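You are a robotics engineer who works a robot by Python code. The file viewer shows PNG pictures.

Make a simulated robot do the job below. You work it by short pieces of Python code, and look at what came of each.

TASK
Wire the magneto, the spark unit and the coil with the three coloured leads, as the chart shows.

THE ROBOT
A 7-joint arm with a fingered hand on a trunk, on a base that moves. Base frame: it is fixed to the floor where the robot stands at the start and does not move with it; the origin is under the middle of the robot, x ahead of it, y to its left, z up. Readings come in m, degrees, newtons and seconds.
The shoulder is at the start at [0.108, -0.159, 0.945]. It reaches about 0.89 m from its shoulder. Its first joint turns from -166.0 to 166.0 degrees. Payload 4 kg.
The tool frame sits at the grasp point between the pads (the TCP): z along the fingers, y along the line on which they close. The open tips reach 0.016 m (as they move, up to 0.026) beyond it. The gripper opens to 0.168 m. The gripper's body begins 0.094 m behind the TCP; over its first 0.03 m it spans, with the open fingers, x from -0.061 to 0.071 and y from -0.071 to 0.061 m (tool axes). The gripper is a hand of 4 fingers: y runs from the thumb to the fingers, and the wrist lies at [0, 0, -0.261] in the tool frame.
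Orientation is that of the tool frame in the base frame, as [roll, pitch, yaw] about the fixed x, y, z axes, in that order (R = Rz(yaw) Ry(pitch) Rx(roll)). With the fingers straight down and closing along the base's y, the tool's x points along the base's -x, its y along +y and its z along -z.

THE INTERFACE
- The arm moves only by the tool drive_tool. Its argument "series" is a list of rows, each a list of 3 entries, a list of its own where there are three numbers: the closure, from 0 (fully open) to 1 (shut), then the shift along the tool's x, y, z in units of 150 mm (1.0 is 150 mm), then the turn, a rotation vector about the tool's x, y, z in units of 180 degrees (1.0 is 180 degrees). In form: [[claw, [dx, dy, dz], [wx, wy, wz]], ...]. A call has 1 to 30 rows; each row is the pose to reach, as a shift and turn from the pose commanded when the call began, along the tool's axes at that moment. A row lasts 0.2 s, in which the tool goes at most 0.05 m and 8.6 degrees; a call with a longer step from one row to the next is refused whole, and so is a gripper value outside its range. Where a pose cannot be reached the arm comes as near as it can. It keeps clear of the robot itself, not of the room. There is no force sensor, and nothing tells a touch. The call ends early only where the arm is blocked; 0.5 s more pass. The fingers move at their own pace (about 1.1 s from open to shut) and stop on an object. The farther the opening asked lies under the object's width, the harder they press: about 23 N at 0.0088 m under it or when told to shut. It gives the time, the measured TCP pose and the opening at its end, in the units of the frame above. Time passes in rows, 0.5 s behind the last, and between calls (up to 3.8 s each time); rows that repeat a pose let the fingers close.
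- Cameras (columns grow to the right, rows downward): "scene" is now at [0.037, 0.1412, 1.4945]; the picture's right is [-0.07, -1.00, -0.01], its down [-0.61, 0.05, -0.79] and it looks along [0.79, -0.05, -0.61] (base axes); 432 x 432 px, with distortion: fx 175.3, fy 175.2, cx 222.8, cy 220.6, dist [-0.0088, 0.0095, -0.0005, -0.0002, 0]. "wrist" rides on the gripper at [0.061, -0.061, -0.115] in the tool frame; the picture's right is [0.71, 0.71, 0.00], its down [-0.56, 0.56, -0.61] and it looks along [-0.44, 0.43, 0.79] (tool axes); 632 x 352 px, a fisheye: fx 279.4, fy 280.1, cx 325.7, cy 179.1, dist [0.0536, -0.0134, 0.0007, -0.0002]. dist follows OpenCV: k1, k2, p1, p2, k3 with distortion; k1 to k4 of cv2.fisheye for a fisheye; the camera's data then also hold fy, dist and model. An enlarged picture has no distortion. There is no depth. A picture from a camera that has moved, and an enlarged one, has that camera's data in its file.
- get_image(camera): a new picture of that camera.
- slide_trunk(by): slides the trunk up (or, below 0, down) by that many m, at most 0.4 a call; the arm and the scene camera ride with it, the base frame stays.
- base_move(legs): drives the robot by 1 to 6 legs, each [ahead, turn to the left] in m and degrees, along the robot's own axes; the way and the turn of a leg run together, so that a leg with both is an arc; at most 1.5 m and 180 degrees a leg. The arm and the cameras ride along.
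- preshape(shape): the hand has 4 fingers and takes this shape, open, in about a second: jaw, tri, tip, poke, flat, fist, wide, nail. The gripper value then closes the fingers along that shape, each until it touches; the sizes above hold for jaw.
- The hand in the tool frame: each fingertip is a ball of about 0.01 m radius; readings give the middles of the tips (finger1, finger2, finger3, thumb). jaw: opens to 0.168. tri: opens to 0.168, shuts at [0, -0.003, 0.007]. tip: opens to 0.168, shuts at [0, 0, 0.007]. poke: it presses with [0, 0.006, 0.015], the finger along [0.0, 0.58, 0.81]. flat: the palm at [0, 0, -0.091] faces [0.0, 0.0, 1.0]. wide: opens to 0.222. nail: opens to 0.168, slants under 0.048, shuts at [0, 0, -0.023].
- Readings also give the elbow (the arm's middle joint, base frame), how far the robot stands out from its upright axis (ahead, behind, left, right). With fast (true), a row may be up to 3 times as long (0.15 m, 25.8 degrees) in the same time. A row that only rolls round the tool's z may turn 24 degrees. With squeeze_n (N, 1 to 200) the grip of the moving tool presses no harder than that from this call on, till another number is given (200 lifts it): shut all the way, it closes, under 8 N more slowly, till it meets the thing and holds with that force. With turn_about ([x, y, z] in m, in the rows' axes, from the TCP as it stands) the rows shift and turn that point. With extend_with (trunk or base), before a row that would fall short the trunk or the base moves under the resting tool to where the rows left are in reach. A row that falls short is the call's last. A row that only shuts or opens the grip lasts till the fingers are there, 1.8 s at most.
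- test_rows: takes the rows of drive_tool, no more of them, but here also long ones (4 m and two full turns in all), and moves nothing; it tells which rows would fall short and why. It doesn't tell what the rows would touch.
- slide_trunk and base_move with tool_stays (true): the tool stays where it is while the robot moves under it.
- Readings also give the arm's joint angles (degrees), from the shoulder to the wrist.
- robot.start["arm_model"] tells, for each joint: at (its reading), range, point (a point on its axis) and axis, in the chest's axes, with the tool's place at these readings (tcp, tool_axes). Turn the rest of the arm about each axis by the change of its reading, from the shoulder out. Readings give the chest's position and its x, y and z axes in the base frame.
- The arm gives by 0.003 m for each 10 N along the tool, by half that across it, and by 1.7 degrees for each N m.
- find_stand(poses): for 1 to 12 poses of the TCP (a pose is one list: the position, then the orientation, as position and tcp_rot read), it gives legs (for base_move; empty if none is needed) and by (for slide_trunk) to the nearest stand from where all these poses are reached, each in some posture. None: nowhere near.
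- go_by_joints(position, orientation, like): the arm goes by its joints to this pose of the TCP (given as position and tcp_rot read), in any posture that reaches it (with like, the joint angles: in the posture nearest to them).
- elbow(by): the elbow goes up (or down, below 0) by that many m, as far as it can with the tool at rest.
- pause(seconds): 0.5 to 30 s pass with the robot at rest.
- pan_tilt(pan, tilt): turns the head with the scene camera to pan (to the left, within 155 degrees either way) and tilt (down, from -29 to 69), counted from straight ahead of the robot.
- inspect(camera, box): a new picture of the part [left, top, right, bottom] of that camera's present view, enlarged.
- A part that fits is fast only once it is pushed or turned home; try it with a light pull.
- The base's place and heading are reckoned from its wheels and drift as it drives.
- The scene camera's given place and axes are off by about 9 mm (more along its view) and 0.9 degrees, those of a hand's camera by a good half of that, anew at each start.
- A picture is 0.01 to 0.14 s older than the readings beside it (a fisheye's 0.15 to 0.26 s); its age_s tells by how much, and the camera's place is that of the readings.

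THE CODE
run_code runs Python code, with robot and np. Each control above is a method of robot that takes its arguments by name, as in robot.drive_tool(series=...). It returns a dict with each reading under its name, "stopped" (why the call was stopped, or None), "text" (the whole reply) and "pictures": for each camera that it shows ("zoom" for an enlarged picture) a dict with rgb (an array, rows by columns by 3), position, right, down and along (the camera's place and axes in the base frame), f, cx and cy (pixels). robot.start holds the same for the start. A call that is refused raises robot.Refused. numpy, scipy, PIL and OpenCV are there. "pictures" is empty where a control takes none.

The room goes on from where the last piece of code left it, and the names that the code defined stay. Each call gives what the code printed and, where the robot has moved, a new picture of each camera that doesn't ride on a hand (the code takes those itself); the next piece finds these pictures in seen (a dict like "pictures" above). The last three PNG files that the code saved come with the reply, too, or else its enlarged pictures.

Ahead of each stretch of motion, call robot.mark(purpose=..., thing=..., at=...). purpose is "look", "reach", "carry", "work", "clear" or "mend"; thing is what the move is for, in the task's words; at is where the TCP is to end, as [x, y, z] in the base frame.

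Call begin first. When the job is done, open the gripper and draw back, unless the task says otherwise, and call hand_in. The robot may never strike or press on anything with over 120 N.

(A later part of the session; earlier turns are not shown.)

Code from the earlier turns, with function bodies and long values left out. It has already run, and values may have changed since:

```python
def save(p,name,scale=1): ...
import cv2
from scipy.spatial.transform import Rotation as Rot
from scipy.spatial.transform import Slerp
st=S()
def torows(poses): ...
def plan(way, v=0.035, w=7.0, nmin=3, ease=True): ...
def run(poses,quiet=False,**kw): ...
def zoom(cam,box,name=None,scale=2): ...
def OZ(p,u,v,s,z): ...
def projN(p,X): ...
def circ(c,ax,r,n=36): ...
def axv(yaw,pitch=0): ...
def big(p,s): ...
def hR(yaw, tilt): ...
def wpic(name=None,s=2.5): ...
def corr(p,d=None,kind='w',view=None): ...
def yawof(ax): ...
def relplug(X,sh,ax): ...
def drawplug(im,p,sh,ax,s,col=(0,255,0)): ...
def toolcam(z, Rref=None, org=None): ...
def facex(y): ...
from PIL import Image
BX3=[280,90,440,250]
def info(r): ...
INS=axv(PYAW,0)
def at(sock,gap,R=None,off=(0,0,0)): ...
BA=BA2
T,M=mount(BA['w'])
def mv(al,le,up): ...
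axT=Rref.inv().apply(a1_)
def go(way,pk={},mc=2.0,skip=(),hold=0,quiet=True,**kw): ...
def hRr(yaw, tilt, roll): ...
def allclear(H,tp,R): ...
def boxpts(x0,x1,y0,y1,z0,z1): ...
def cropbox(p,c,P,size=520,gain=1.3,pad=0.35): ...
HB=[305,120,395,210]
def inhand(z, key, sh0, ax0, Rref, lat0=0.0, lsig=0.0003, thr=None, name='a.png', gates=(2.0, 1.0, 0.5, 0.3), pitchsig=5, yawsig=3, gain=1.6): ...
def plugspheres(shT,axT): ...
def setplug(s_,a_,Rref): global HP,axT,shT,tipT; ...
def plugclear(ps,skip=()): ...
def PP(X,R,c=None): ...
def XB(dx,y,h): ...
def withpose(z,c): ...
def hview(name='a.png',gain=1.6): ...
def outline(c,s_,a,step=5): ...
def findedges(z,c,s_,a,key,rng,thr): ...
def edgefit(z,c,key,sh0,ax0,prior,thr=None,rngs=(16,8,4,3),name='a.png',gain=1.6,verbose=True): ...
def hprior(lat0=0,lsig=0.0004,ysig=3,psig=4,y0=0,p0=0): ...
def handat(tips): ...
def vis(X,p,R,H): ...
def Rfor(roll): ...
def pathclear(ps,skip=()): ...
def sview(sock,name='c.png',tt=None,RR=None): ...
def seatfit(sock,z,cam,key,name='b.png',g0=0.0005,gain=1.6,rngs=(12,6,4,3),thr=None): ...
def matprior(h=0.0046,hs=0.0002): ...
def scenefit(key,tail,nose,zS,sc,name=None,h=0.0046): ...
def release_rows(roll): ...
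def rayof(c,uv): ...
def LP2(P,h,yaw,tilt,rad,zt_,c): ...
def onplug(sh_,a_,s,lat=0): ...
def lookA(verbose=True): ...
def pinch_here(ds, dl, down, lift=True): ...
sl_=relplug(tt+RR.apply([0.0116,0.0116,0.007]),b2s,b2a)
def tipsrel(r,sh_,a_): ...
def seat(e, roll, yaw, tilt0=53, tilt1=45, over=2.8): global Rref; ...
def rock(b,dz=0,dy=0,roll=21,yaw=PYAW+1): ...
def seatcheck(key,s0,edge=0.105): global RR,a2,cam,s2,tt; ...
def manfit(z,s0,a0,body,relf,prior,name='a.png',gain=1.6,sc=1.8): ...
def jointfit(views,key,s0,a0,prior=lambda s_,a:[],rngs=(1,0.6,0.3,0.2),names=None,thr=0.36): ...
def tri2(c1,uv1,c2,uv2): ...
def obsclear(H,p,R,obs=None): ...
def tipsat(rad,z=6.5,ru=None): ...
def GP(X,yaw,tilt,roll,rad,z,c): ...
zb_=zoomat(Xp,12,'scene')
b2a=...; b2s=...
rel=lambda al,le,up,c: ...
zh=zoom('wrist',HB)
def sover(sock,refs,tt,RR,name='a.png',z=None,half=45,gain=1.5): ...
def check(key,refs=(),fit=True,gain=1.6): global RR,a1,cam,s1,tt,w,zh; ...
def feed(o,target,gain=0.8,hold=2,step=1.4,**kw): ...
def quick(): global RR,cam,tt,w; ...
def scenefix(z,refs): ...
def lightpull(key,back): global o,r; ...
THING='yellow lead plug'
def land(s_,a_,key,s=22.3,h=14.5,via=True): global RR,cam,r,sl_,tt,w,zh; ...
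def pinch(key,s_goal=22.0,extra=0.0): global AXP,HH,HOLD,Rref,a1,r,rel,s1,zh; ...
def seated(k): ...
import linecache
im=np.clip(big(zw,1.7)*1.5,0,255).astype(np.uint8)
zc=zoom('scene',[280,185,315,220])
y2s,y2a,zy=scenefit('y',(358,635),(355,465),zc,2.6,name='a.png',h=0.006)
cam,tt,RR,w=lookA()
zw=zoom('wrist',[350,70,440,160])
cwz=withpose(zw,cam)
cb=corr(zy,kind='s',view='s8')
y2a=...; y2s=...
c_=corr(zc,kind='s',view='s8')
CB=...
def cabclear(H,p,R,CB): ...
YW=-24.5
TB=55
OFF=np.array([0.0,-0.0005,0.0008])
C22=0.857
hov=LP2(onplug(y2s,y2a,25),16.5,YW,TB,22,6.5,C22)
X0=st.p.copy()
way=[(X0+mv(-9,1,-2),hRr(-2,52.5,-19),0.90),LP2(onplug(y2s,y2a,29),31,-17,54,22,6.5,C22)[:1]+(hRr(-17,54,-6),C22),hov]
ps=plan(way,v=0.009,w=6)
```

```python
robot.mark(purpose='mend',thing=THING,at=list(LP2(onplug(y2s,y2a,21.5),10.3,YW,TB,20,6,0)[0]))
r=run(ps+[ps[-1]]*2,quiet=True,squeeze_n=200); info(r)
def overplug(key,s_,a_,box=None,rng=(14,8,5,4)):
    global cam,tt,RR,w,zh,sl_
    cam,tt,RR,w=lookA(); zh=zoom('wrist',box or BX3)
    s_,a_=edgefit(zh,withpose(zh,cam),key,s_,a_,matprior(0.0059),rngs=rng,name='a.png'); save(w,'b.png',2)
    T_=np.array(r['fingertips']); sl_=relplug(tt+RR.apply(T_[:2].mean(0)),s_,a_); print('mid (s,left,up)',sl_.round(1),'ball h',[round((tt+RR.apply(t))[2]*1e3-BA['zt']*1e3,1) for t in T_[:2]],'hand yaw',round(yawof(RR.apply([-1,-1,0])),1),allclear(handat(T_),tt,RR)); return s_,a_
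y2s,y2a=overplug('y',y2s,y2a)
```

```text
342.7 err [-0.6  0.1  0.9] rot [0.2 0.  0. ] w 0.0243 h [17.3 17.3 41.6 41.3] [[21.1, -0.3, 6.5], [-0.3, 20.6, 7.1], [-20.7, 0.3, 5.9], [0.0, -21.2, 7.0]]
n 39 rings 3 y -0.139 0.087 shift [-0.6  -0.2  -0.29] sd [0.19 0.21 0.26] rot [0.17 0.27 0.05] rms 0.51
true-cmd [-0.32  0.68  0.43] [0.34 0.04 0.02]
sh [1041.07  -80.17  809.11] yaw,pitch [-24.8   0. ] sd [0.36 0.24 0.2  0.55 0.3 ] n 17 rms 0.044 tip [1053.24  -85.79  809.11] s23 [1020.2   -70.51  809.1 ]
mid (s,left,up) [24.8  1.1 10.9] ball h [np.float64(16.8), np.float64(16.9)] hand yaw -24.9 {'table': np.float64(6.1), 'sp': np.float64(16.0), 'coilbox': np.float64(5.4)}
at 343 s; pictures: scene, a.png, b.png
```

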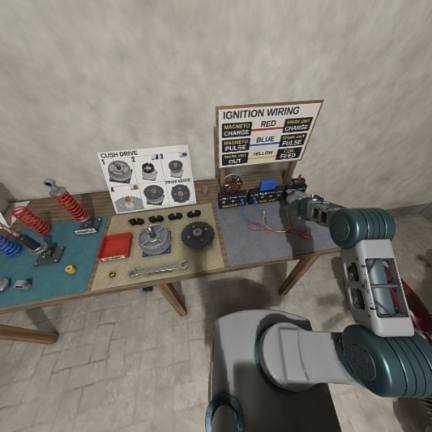

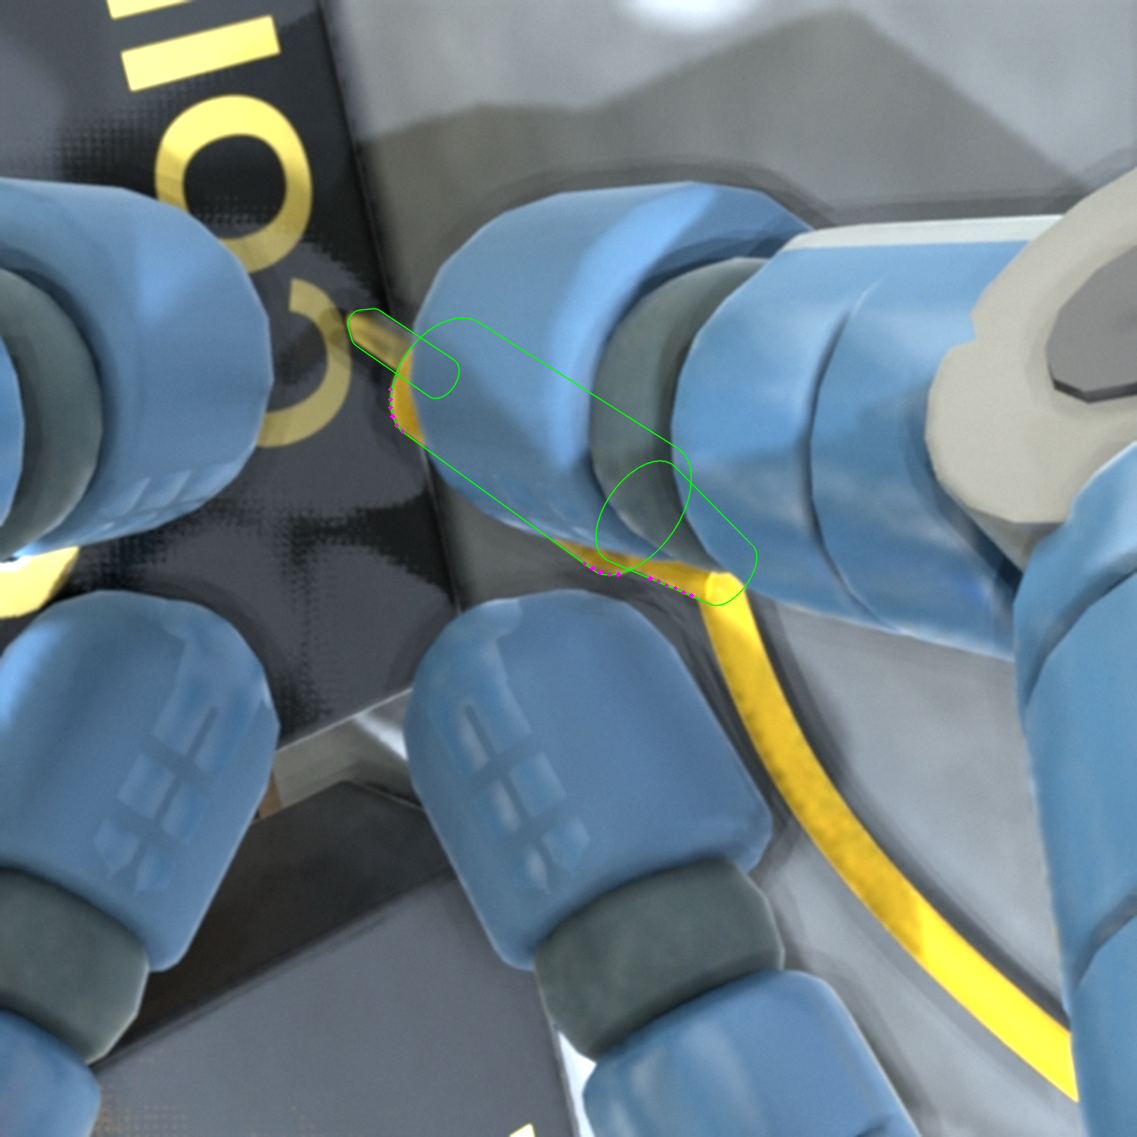

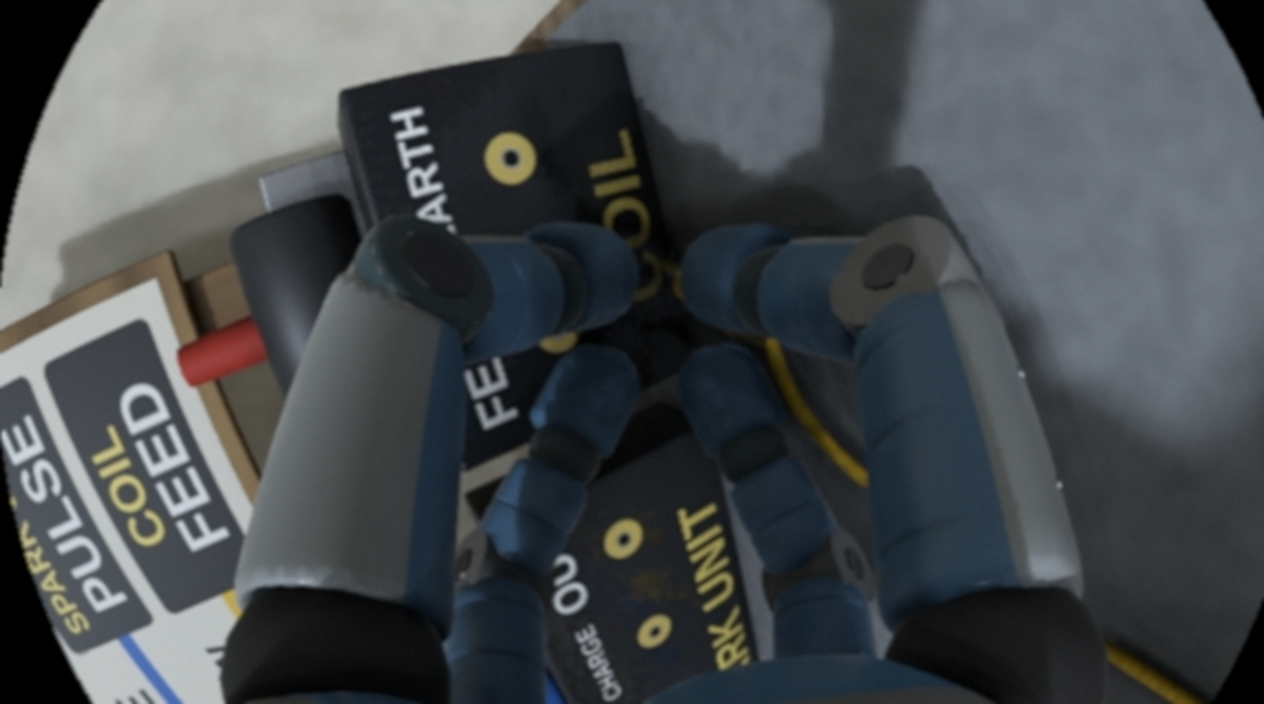

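```python
p0=st.p.copy(); R0=st.R; a0=axv(YW,0)
rel=lambda al,le,up,c:(p0+(a0*al+np.cross([0,0,1],a0)*le+np.array([0,0,up]))*1e-3,R0,c)
AL,LE=4.3,-1.3
r=run([rel(AL*0.6,LE*0.8,-0.8,C22),rel(AL,LE,-3,C22),rel(AL,LE,-5.5,C22),rel(AL,LE,-7.6,C22),rel(AL,LE,-7.6,C22)],quiet=True); info(r)
y2s,y2a=overplug('y',y2s,y2a)
```

```text
343.8 err [-2.  -0.8  0.9] rot [ 0.2 -0.1 -0.2] w 0.0243 h [ 9.7  9.8 34.  33.7] [[21.1, -0.3, 6.5], [0.6, 20.7, 5.9], [-20.7, 0.3, 5.9], [0.0, -21.2, 7.0]]
n 29 rings 3 y -0.139 0.074 shift [ 0.3   0.27 -0.66] sd [0.23 0.26 0.29] rot [0.17 0.01 0.09] rms 0.66
true-cmd [-0.72 -0.3   0.45] [ 0.39 -0.1  -0.01]
sh [1039.99  -82.25  809.17] yaw,pitch [-24.2   0.1] sd [0.28 0.11 0.16 0.32 0.26] n 63 rms 0.058 tip [1052.21  -87.74  809.2 ] s23 [1019.02  -72.81  809.12]
mid (s,left,up) [21.   1.1  3.3] ball h [np.float64(9.1), np.float64(9.4)] hand yaw -25.1 {'table': np.float64(-1.5), 'sp': np.float64(14.5), 'coilbox': np.float64(2.4)}
at 344 s; pictures: scene, a.png, b.png
```

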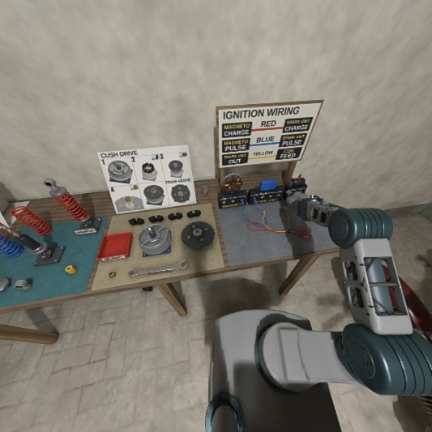

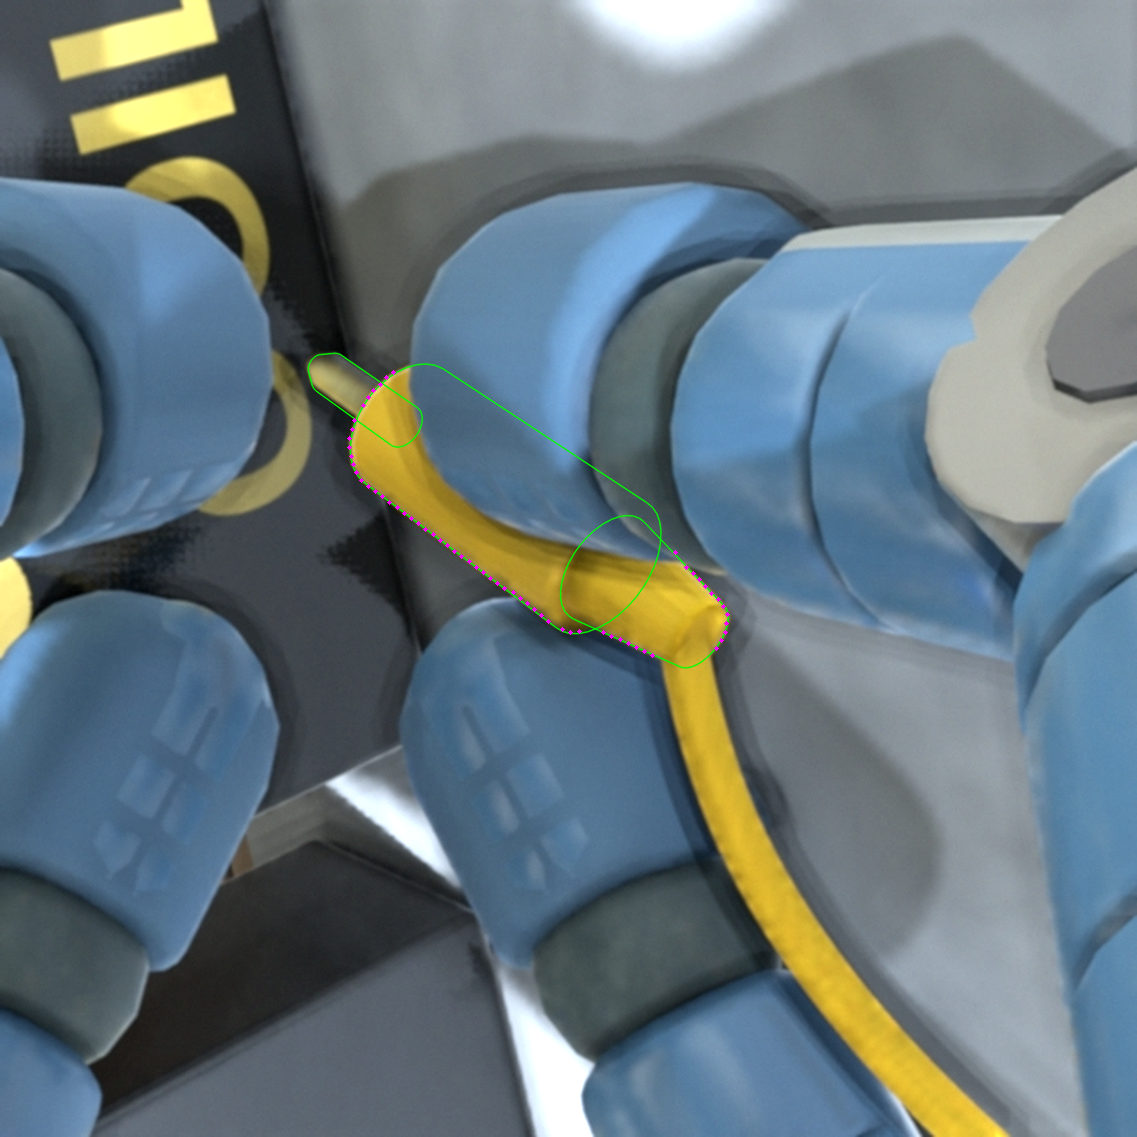

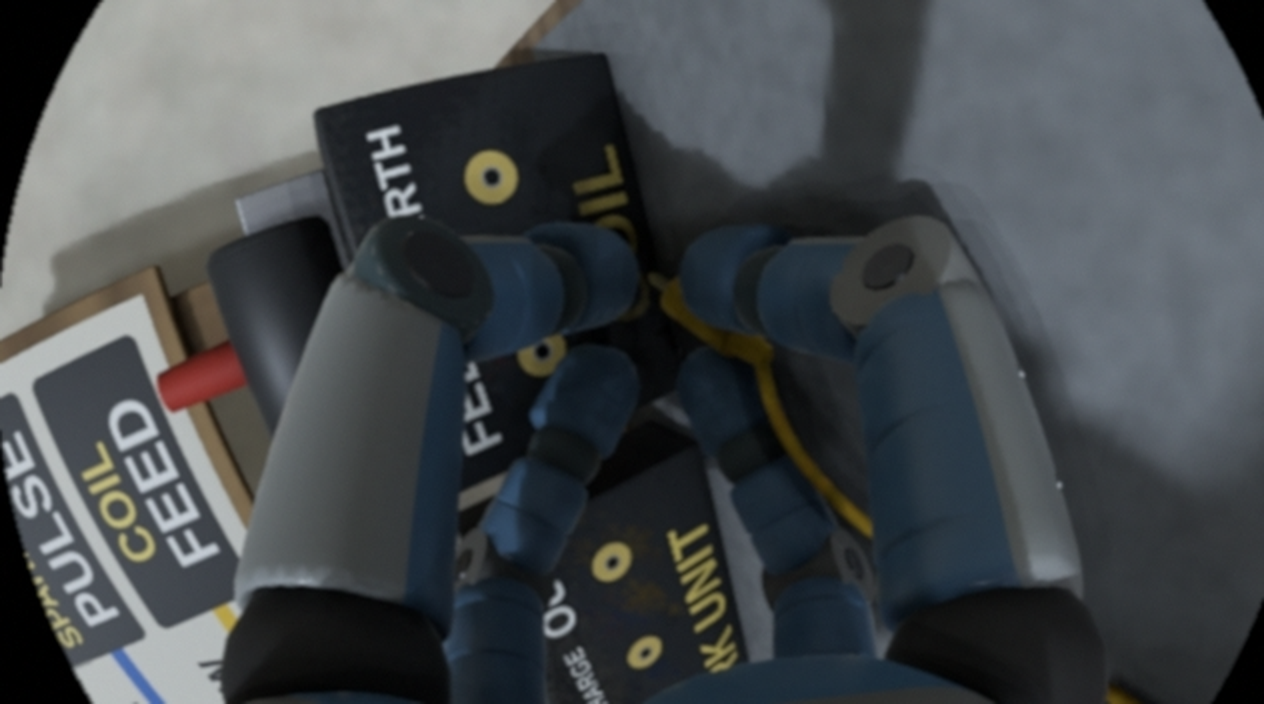

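```python
r=run([rel(AL,LE,-8.6,0.88),rel(AL,LE,-9.6,0.90),rel(AL,LE,-10.0,0.918)],quiet=True,squeeze_n=2); info(r)
y2s,y2a=overplug('y',y2s,y2a)
```

```text
354.1 err [-2.5 -1.6  2. ] rot [ 0.2 -0.1 -0.1] w 0.0237 h [10.2 10.4 31.2 32.2] [[18.5, 0.0, 5.7], [-0.4, 18.4, 6.0], [-18.2, 0.5, 5.8], [-0.6, -18.8, 5.5]]
n 28 rings 3 y -0.139 0.074 shift [0.26 1.68 1.05] sd [0.23 0.26 0.3 ] rot [0.08 0.02 0.12] rms 0.75
true-cmd [-1.23 -0.23  1.21] [ 0.34  0.1  -0.09]
sh [1039.35  -83.05  809.18] yaw,pitch [-25.2   0.1] sd [0.29 0.11 0.16 0.35 0.26] n 54 rms 0.089 tip [1051.47  -88.75  809.21] s23 [1018.53  -73.27  809.14]
mid (s,left,up) [20.5  2.1  3.5] ball h [np.float64(9.3), np.float64(9.6)] hand yaw -25.0 {'table': np.float64(-1.2), 'sp': np.float64(15.9), 'coilbox': np.float64(4.6)}
at 357 s; pictures: scene, a.png, b.png
```

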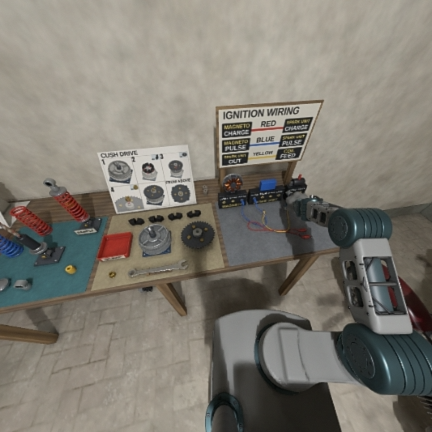

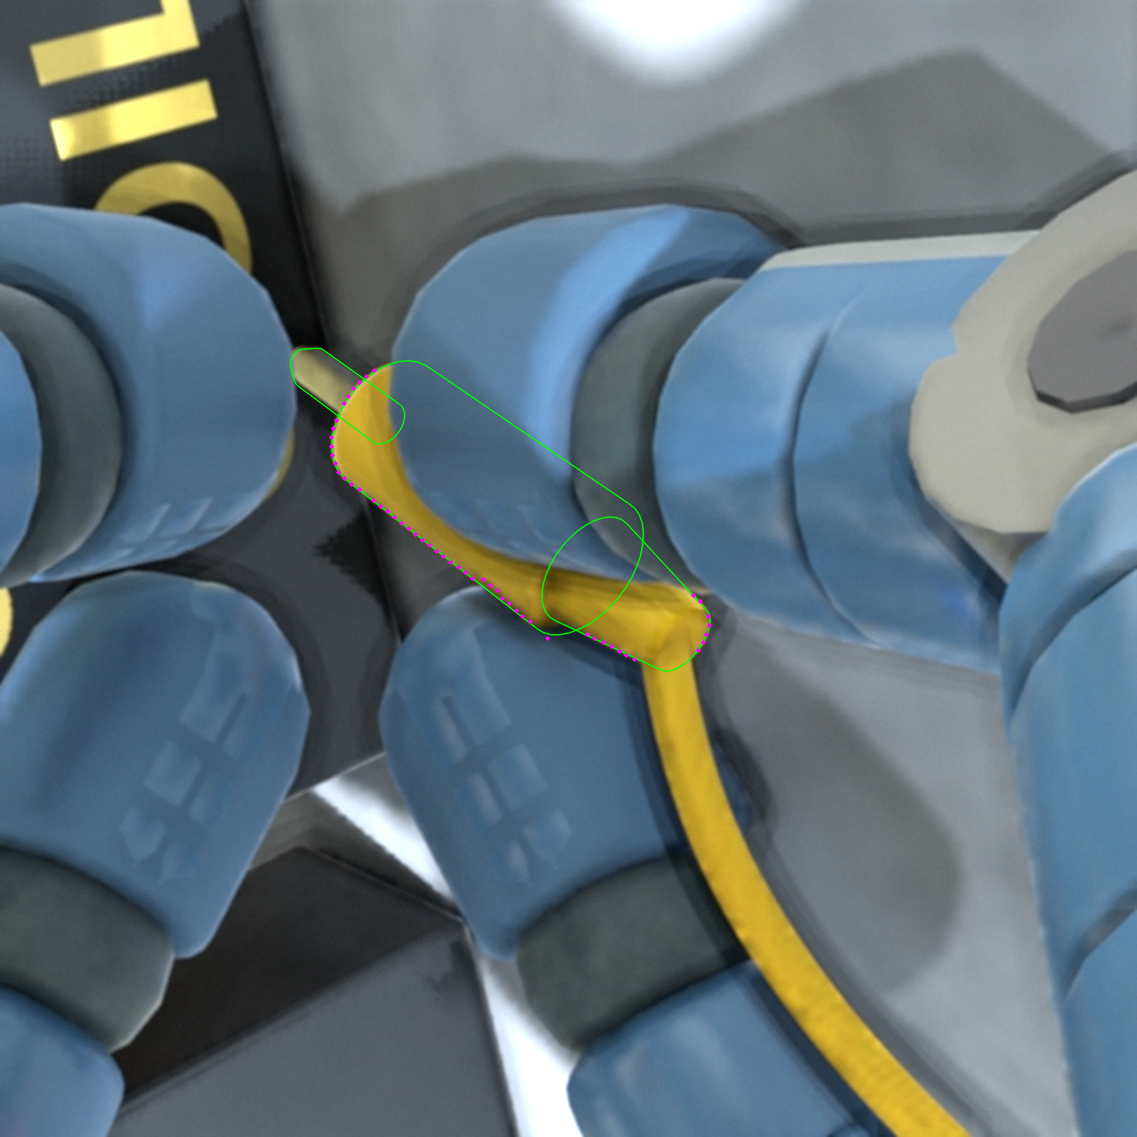

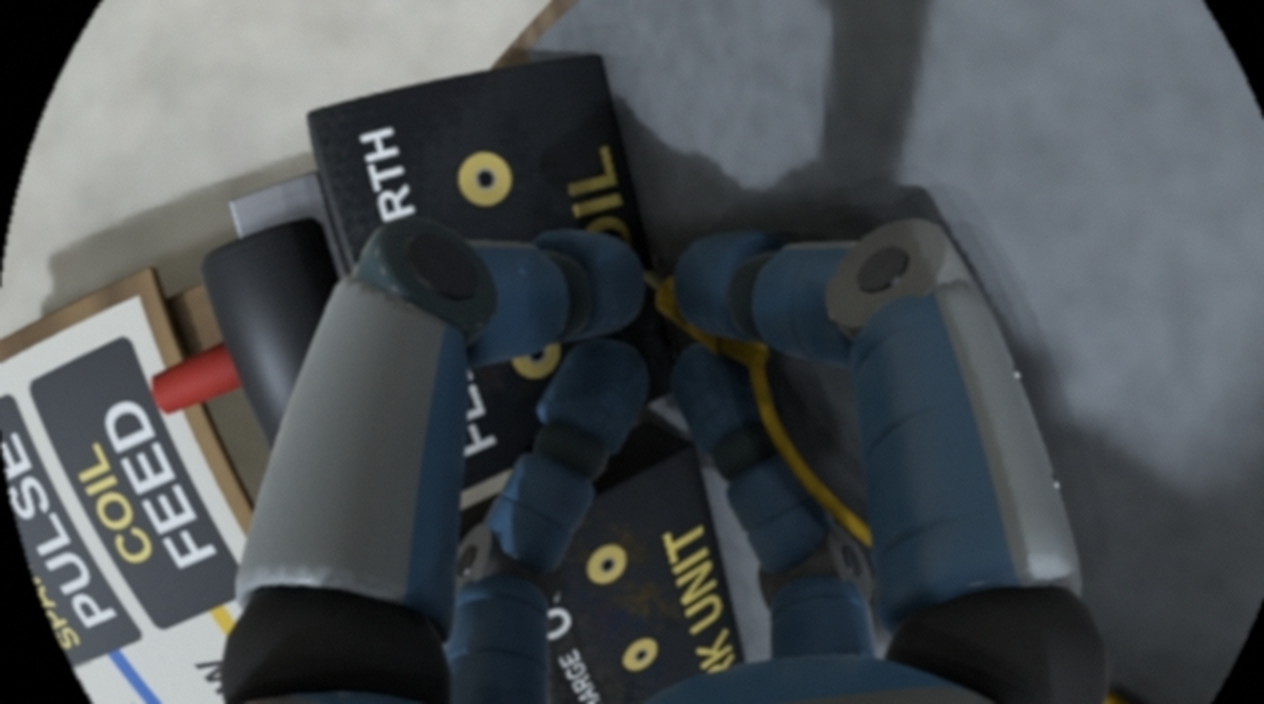

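```python
zh2=zoom('wrist',HB); T_=np.array(r['fingertips'])
for hs in (0.0002,0.01):
    s_,a_=edgefit(zh2,withpose(zh2,cam),'y',y2s,y2a,matprior(0.0059,hs),rngs=(10,6,4,3),name='a.png',gain=1.4); print(relplug(tt+RR.apply(T_[:2].mean(0)),s_,a_).round(1),(s_[2]-BA['zt'])*1e3)
z=zoom('scene',[280,185,315,220],'c.png',2.6); print(r['text'])
```

```text
sh [1039.31  -83.01  809.14] yaw,pitch [-25.2   0. ] sd [0.28 0.08 0.15 0.29 0.25] n 98 rms 0.035 tip [1051.43  -88.72  809.16] s23 [1018.51  -73.21  809.13]
[20.4  2.1  3.5] 5.951314434239241
sh [1039.18  -83.04  809.22] yaw,pitch [-25.2  -0. ] sd [0.4  0.1  0.23 0.32 0.29] n 99 rms 0.036 tip [1051.3   -88.74  809.22] s23 [1018.36  -73.26  809.23]
[20.3  2.2  3.4] 6.029498302820291
clock: 354.1
position: [1.0228, -0.0751, 0.8274]
tcp_rot: [-134.9, 35.6, -144.5]
width: 0.0237
shape: jaw
fingertips: [[0.0185, 0.0, 0.0057], [-0.0004, 0.0184, 0.006], [-0.0182, 0.0005, 0.0058], [-0.0006, -0.0188, 0.0055]]
joint angles: [91.7, -93.4, 56.9, 77.3, 11.8, -8.1, -124.7]
elbow: [0.6043, 0.0661, 1.1481]
joints allow a turn about the tool's z of: [300.0, -40.0]
trunk travel left (down, up): [-0.523, 0.067]
robot x, y, heading: [0.3505, 0.2887, -11.9]
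stands out: [0.76, 0.261, 0.267, 0.302]
chest position: [0.3517, 0.2855, 1.0356]
chest axes: [[0.9787, -0.2054, 0.0004], [0.2054, 0.9787, 0.0], [-0.0004, 0.0001, 1.0]]
head pan, tilt: [0.1, 50.1]
at 361 s; pictures: a.png, c.png
```

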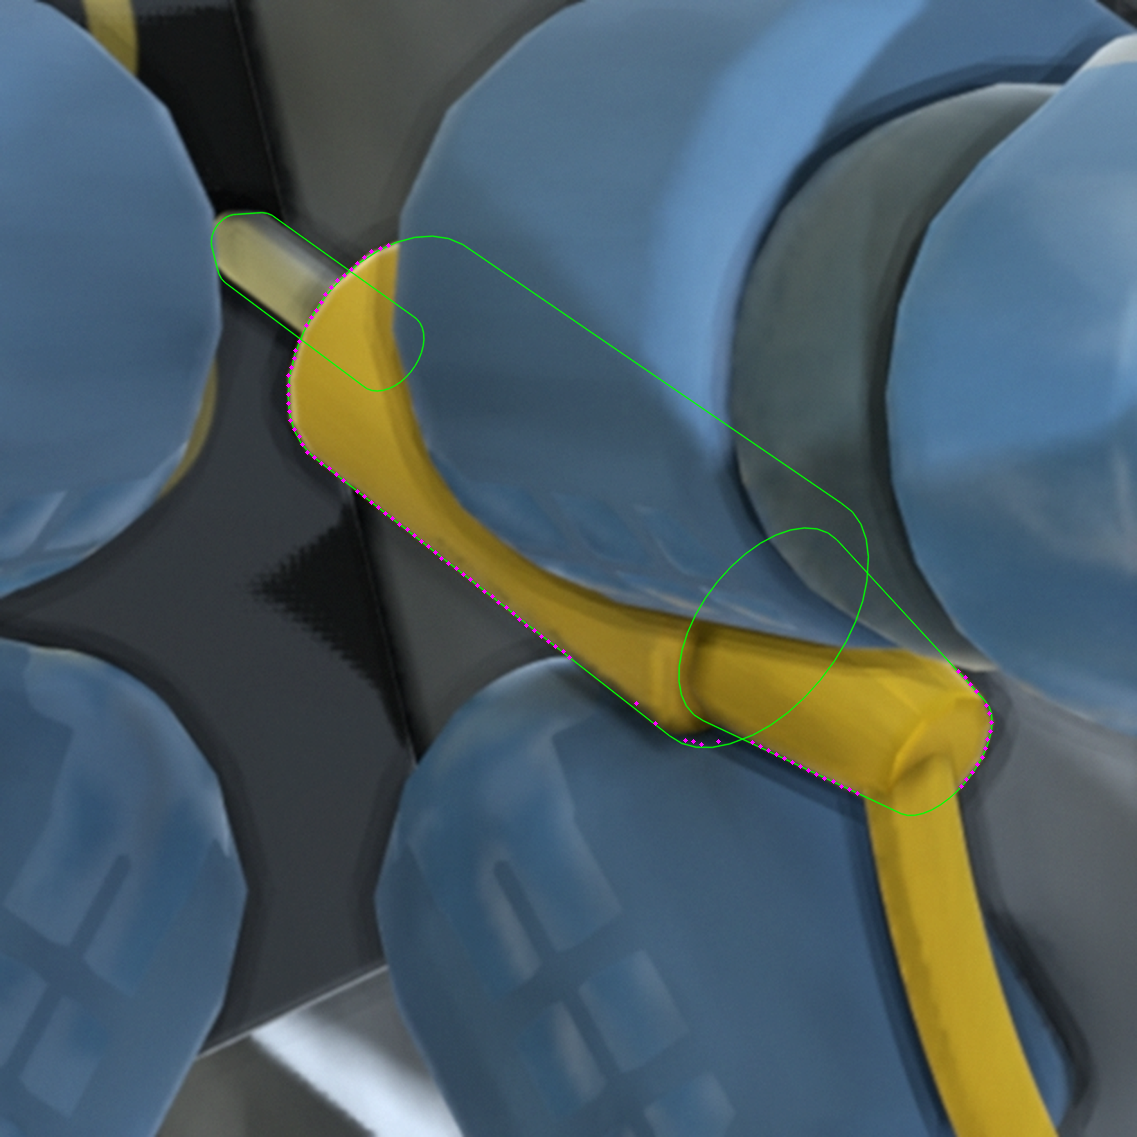

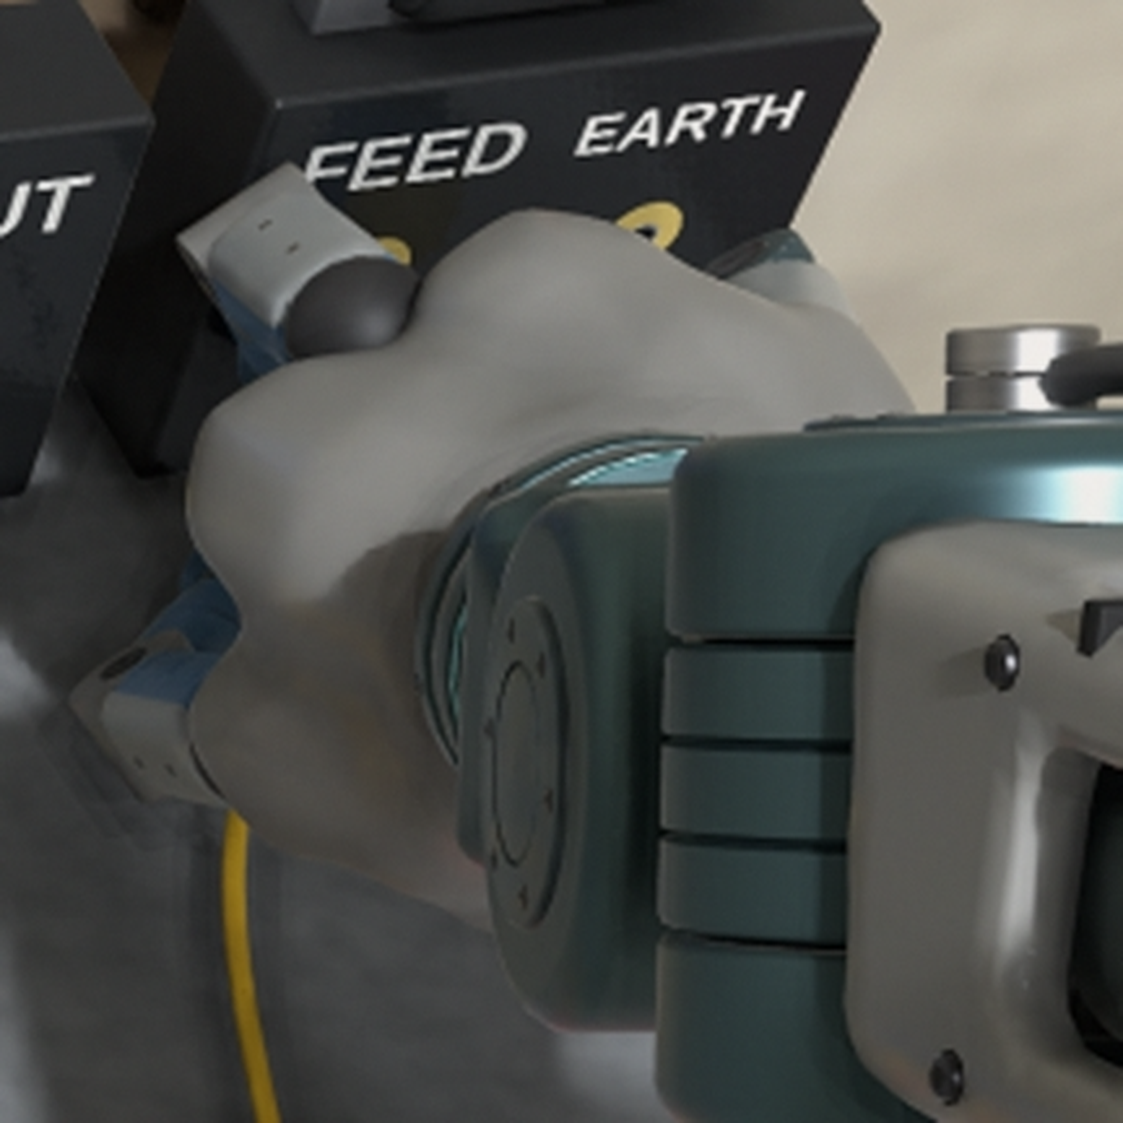

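```python
cz=withpose(zh2,cam)
for nm,pr in (('free',lambda s_,a:[0.0]),('centred',lambda s_,a:[(relplug(tt+RR.apply(T_[:2].mean(0)),s_,a)[1]-0.3)/0.1]),('yaw25',lambda s_,a:[(yawof(a)+25)/0.1])):
    s_,a_=edgefit(zh2,cz,'y',y2s,y2a,pr,rngs=(6,4,3),name=None); print(nm,relplug(tt+RR.apply(T_[:2].mean(0)),s_,a_).round(1),'h sh',round((s_[2]-BA['zt'])*1e3,1),'h22',round((onplug(s_,a_,22)[2]-BA['zt'])*1e3,1))
zq=zoom('wrist',[262,100,402,240]); cq=withpose(zq,cam); im=np.clip(big(zq,1.8).astype(float)*1.5,0,255).astype(np.uint8)
for t in T_:
    X=tt+RR.apply(t); d=X-cq['position']; d/=np.linalg.norm(d)
    for rad in (0.0093,0.0105):
        uv=(projN(cq,circ(X,d,rad))+.5)*1.8-.5; cv2.polylines(im,[(uv*16).astype(np.int32)],True,(255,0,0),1,cv2.LINE_AA,4)
Image.fromarray(im).save('a.png'); print(T,M)
```

```text
sh [1038.68  -83.13  809.46] yaw,pitch [-24.8  -0.4] sd [1.07 0.19 0.54 0.91 0.95] n 99 rms 0.037 tip [1050.85  -88.74  809.36] s23 [1017.8   -73.49  809.64]
free [19.9  2.6  3.2] h sh 6.3 h22 6.4
sh [1041.2   -82.71  808.23] yaw,pitch [-27.    1.8] sd [0.13 0.08 0.1  0.27 0.25] n 98 rms 0.05 tip [1053.13  -88.79  808.66] s23 [1020.71  -72.28  807.49]
centred [21.9  0.3  4.4] h sh 5.0 h22 4.3
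sh [1038.93  -83.09  809.34] yaw,pitch [-25.   -0.2] sd [0.32 0.11 0.18 0.1  0.21] n 98 rms 0.034 tip [1051.08  -88.75  809.29] s23 [1018.09  -73.37  809.43]
yaw25 [20.1  2.4  3.3] h sh 6.1 h22 6.2
[ 0.059  -0.0608 -0.1105] [[ 0.7058 -0.5563 -0.4385]
 [ 0.7084  0.5578  0.4325]
 [ 0.004  -0.6159  0.7878]]
at 363 s; pictures: a.png
```

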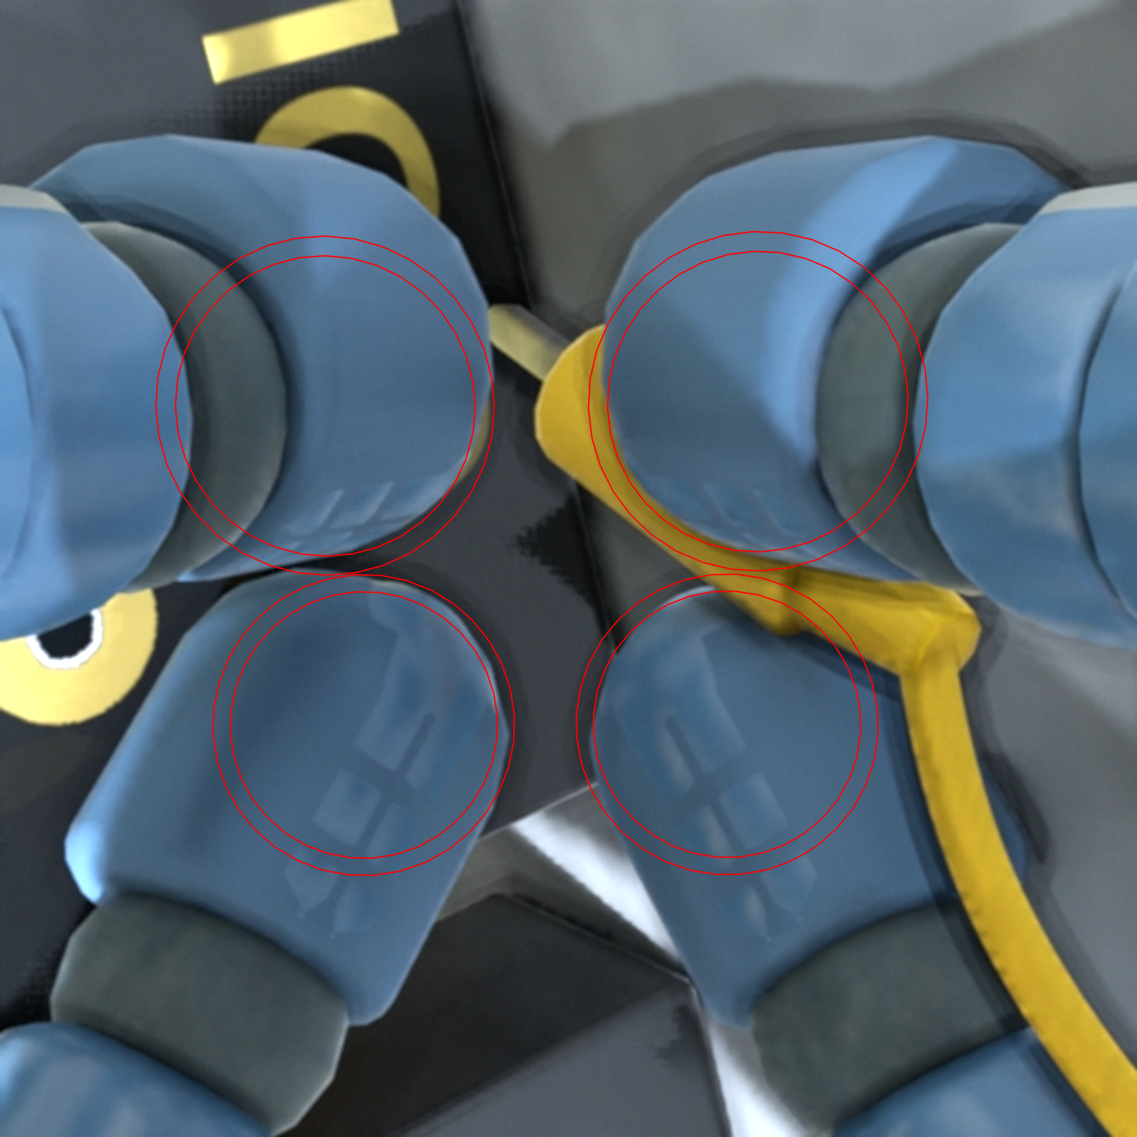

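```python
Rref=hR(0,TB)
sM=Rref.apply(RR.inv().apply(y2s-tt)); aM=Rref.apply(RR.inv().apply(y2a)); print('on mat, in hand frame',sM*1e3,yawof(aM),np.degrees(np.arcsin(aM[2])),'s21',(sM-aM*0.021)*1e3,'tips',(Rref.apply(T_)*1e3).round(1)[:2])
robot.mark(purpose='carry',thing=THING,at=list(rel(AL-4,LE,3,0)[0]))
r=run([rel(AL-b,LE,u,0.918) for b,u in ((0,-8.4),(0,-6.4),(0.5,-3.6),(2,0),(4,3),(4,3))],quiet=True); info(r)
zh=zoom('wrist',HB); T_=np.array(r['fingertips']); print((Rref.apply(T_)*1e3).round(1))
s1,a1=edgefit(zh,toolcam(zh,Rref),'y',sM,aM,lambda s_,a:[0.0],name='a.png',rngs=(24,12,6,4,3),gain=1.2)
```

```text
on mat, in hand frame [ 17.8425  -2.2126 -17.3084] -0.5846101811065187 0.34050627784907433 s21 [ -3.1561  -1.9983 -17.4332] tips [[ -2.8 -13.1 -14. ]
 [ -2.4  13.3 -13.9]]
364.0 err [-0.6 -2.  -2. ] rot [ 0.2 -0.1 -0.1] w 0.0231 h [18.9 19.4 40.2 41.2] [[19.4, -0.2, 5.4], [-0.4, 18.4, 6.0], [-18.2, 0.5, 5.8], [-0.6, -18.8, 5.5]]
[[ -3.4 -13.9 -14.2]
 [ -2.4  13.3 -13.9]
 [ 11.9  13.2   6.9]
 [ 12.4 -12.9   8.1]]
sh [ 17.92  -2.32 -18.18] yaw,pitch [-0.8 -0.4] sd [0.86 0.6  0.53 0.85 0.88] n 105 rms 0.037 tip [ 31.32  -2.52 -18.26] s23 [ -5.08  -1.99 -18.03]
at 364 s; pictures: scene, a.png
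```

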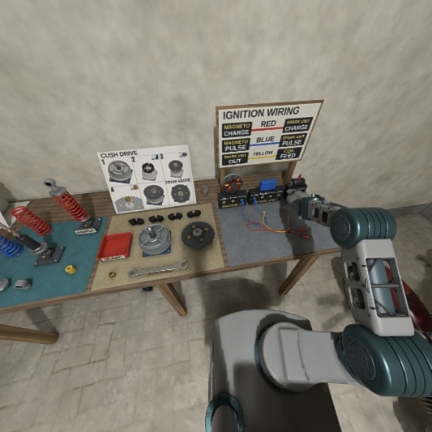

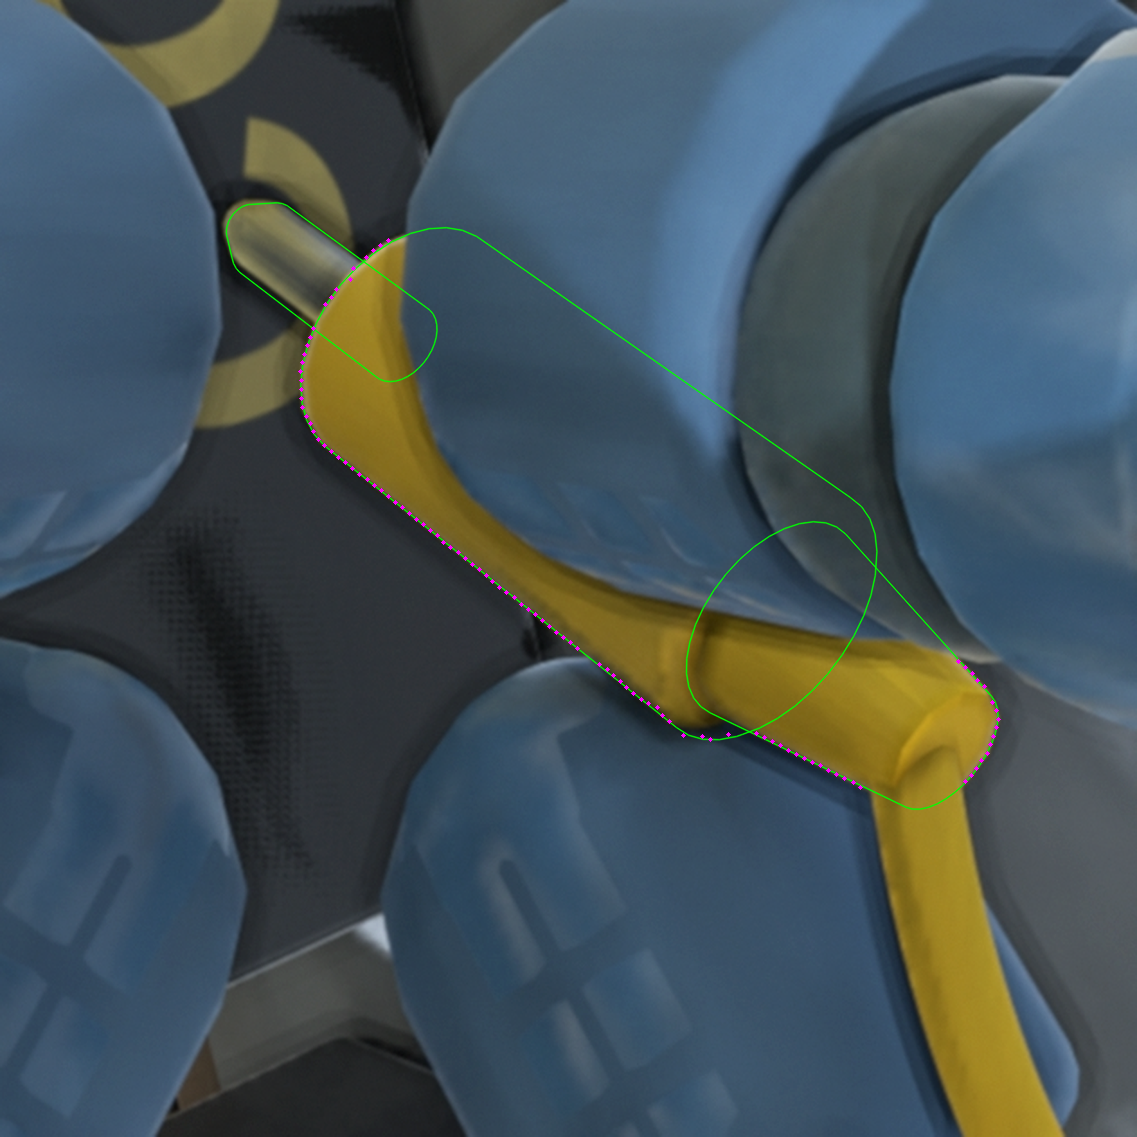

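```python
s1,a1=edgefit(zh,toolcam(zh,Rref),'y',s1,a1,hprior(-0.0022,0.0003,0.5,1.0,-0.6,0),name=None,rngs=(6,4,3))
setplug(s1,a1,Rref); AXP=shT-axT*0.021; HH=handat(T_); HOLD=np.vstack([HH,HP])
SK='cF'; ROLL=-22; Rins=Rfor(ROLL); print(allclear(HH,at(SK,-0.006,Rins),Rins),vis(BA['L'][SK],at(SK,0.002,Rins),Rins,HH))
pre=at(SK,0.003)+[0.0005,-0.0001,-0.0002]; X0=st.p+st.R.apply(AXP); sl=Slerp([0,1],Rot.concatenate([st.R,Rins]))
way=[PP(X0+[-0.012,-0.002,0.017],sl(0.55)),(pre-INS*0.013,Rins,st.c),(pre-INS*0.006,Rins,st.c),(pre,Rins,st.c)]
robot.mark(purpose='carry',thing='yellow lead plug to coil FEED',at=list(pre))
r=go(way,pk=dict(v=0.007,w=6),hold=2)
o=check('y',gain=1.1)
```

```text
sh [ 17.76  -2.44 -18.07] yaw,pitch [-0.7 -0.5] sd [0.25 0.2  0.17 0.27 0.28] n 106 rms 0.037 tip [ 31.16  -2.6  -18.19] s23 [ -5.24  -2.16 -17.87]
{'coilbox': np.float64(2.6), 'coil': np.float64(13.9)} 4.0
rows 10 clearance (np.float64(2.4), 'coilbox', 9)
366.9 err [-1.5 -0.5 -0.6] rot [ 0.1  0.1 -0.4] w 0.0159 h [45.9 53.8 70.5 62.8] [[15.4, -0.9, 6.2], [0.5, 14.0, 6.2], [-15.4, 0.2, 6.1], [-0.3, -15.7, 5.8]]
Traceback (most recent call last):
  File "code155", line 31, in <lambda>
    x0=x.copy(); so=least_squares(lambda d:f(x0+d-1),np.ones(5),diff_step=1e-2); x=x0+so.x-1
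                                           ~^^^^^^^^
  File "code155", line 29, in f
    s_,a=x[:3]*1e-3,axv(*x[3:]); e=udist(c,s_,a,U)*mm; e=np.sign(e)*gg*np.sqrt(np.log1p((e/gg)**2))
                                   ~~~~~^^^^^^^^^^
  File "code98", line 14, in udist
    b,rl,_=parts(sh,ax); return np.minimum(sdist(c,b,uv),sdist(c,rl,uv))
                                           ~~~~~^^^^^^^^
  File "code51", line 11, in sdist
    E=ConvexHull(projN(p,pts3)).equations; return (uv@E[:,:2].T+E[:,2]).max(1)
                                                   ~~^~~~~~~~~~
ValueError: matmul: Input operand 1 has a mismatch in its core dimension 0, with gufunc signature (n?,k),(k,m?)->(n?,m?) (size 2 is different from 0)
at 367 s; pictures: scene, 938_zoom.png
```

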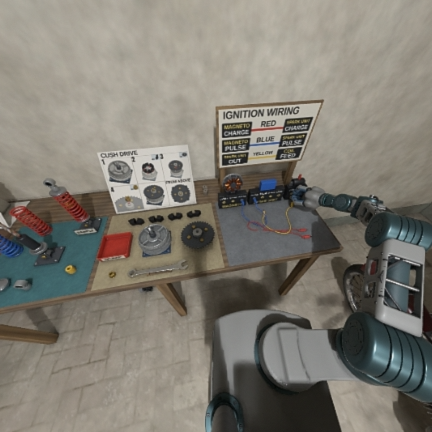

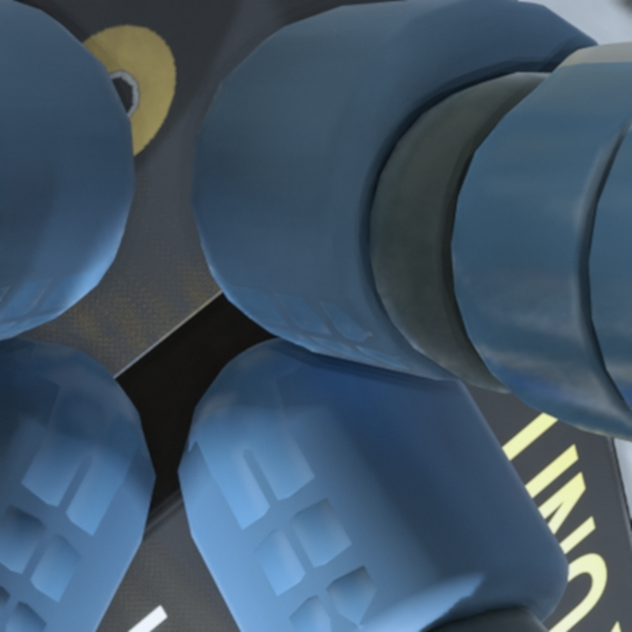

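```python
zS=zoom('scene',[240,185,330,275],'a.png',2.8); w=wpic('b.png',2.2); zc=zoom('scene',[280,185,315,220],'c.png',2.6)
```

```text
at 367 s; pictures: a.png, b.png, c.png
```

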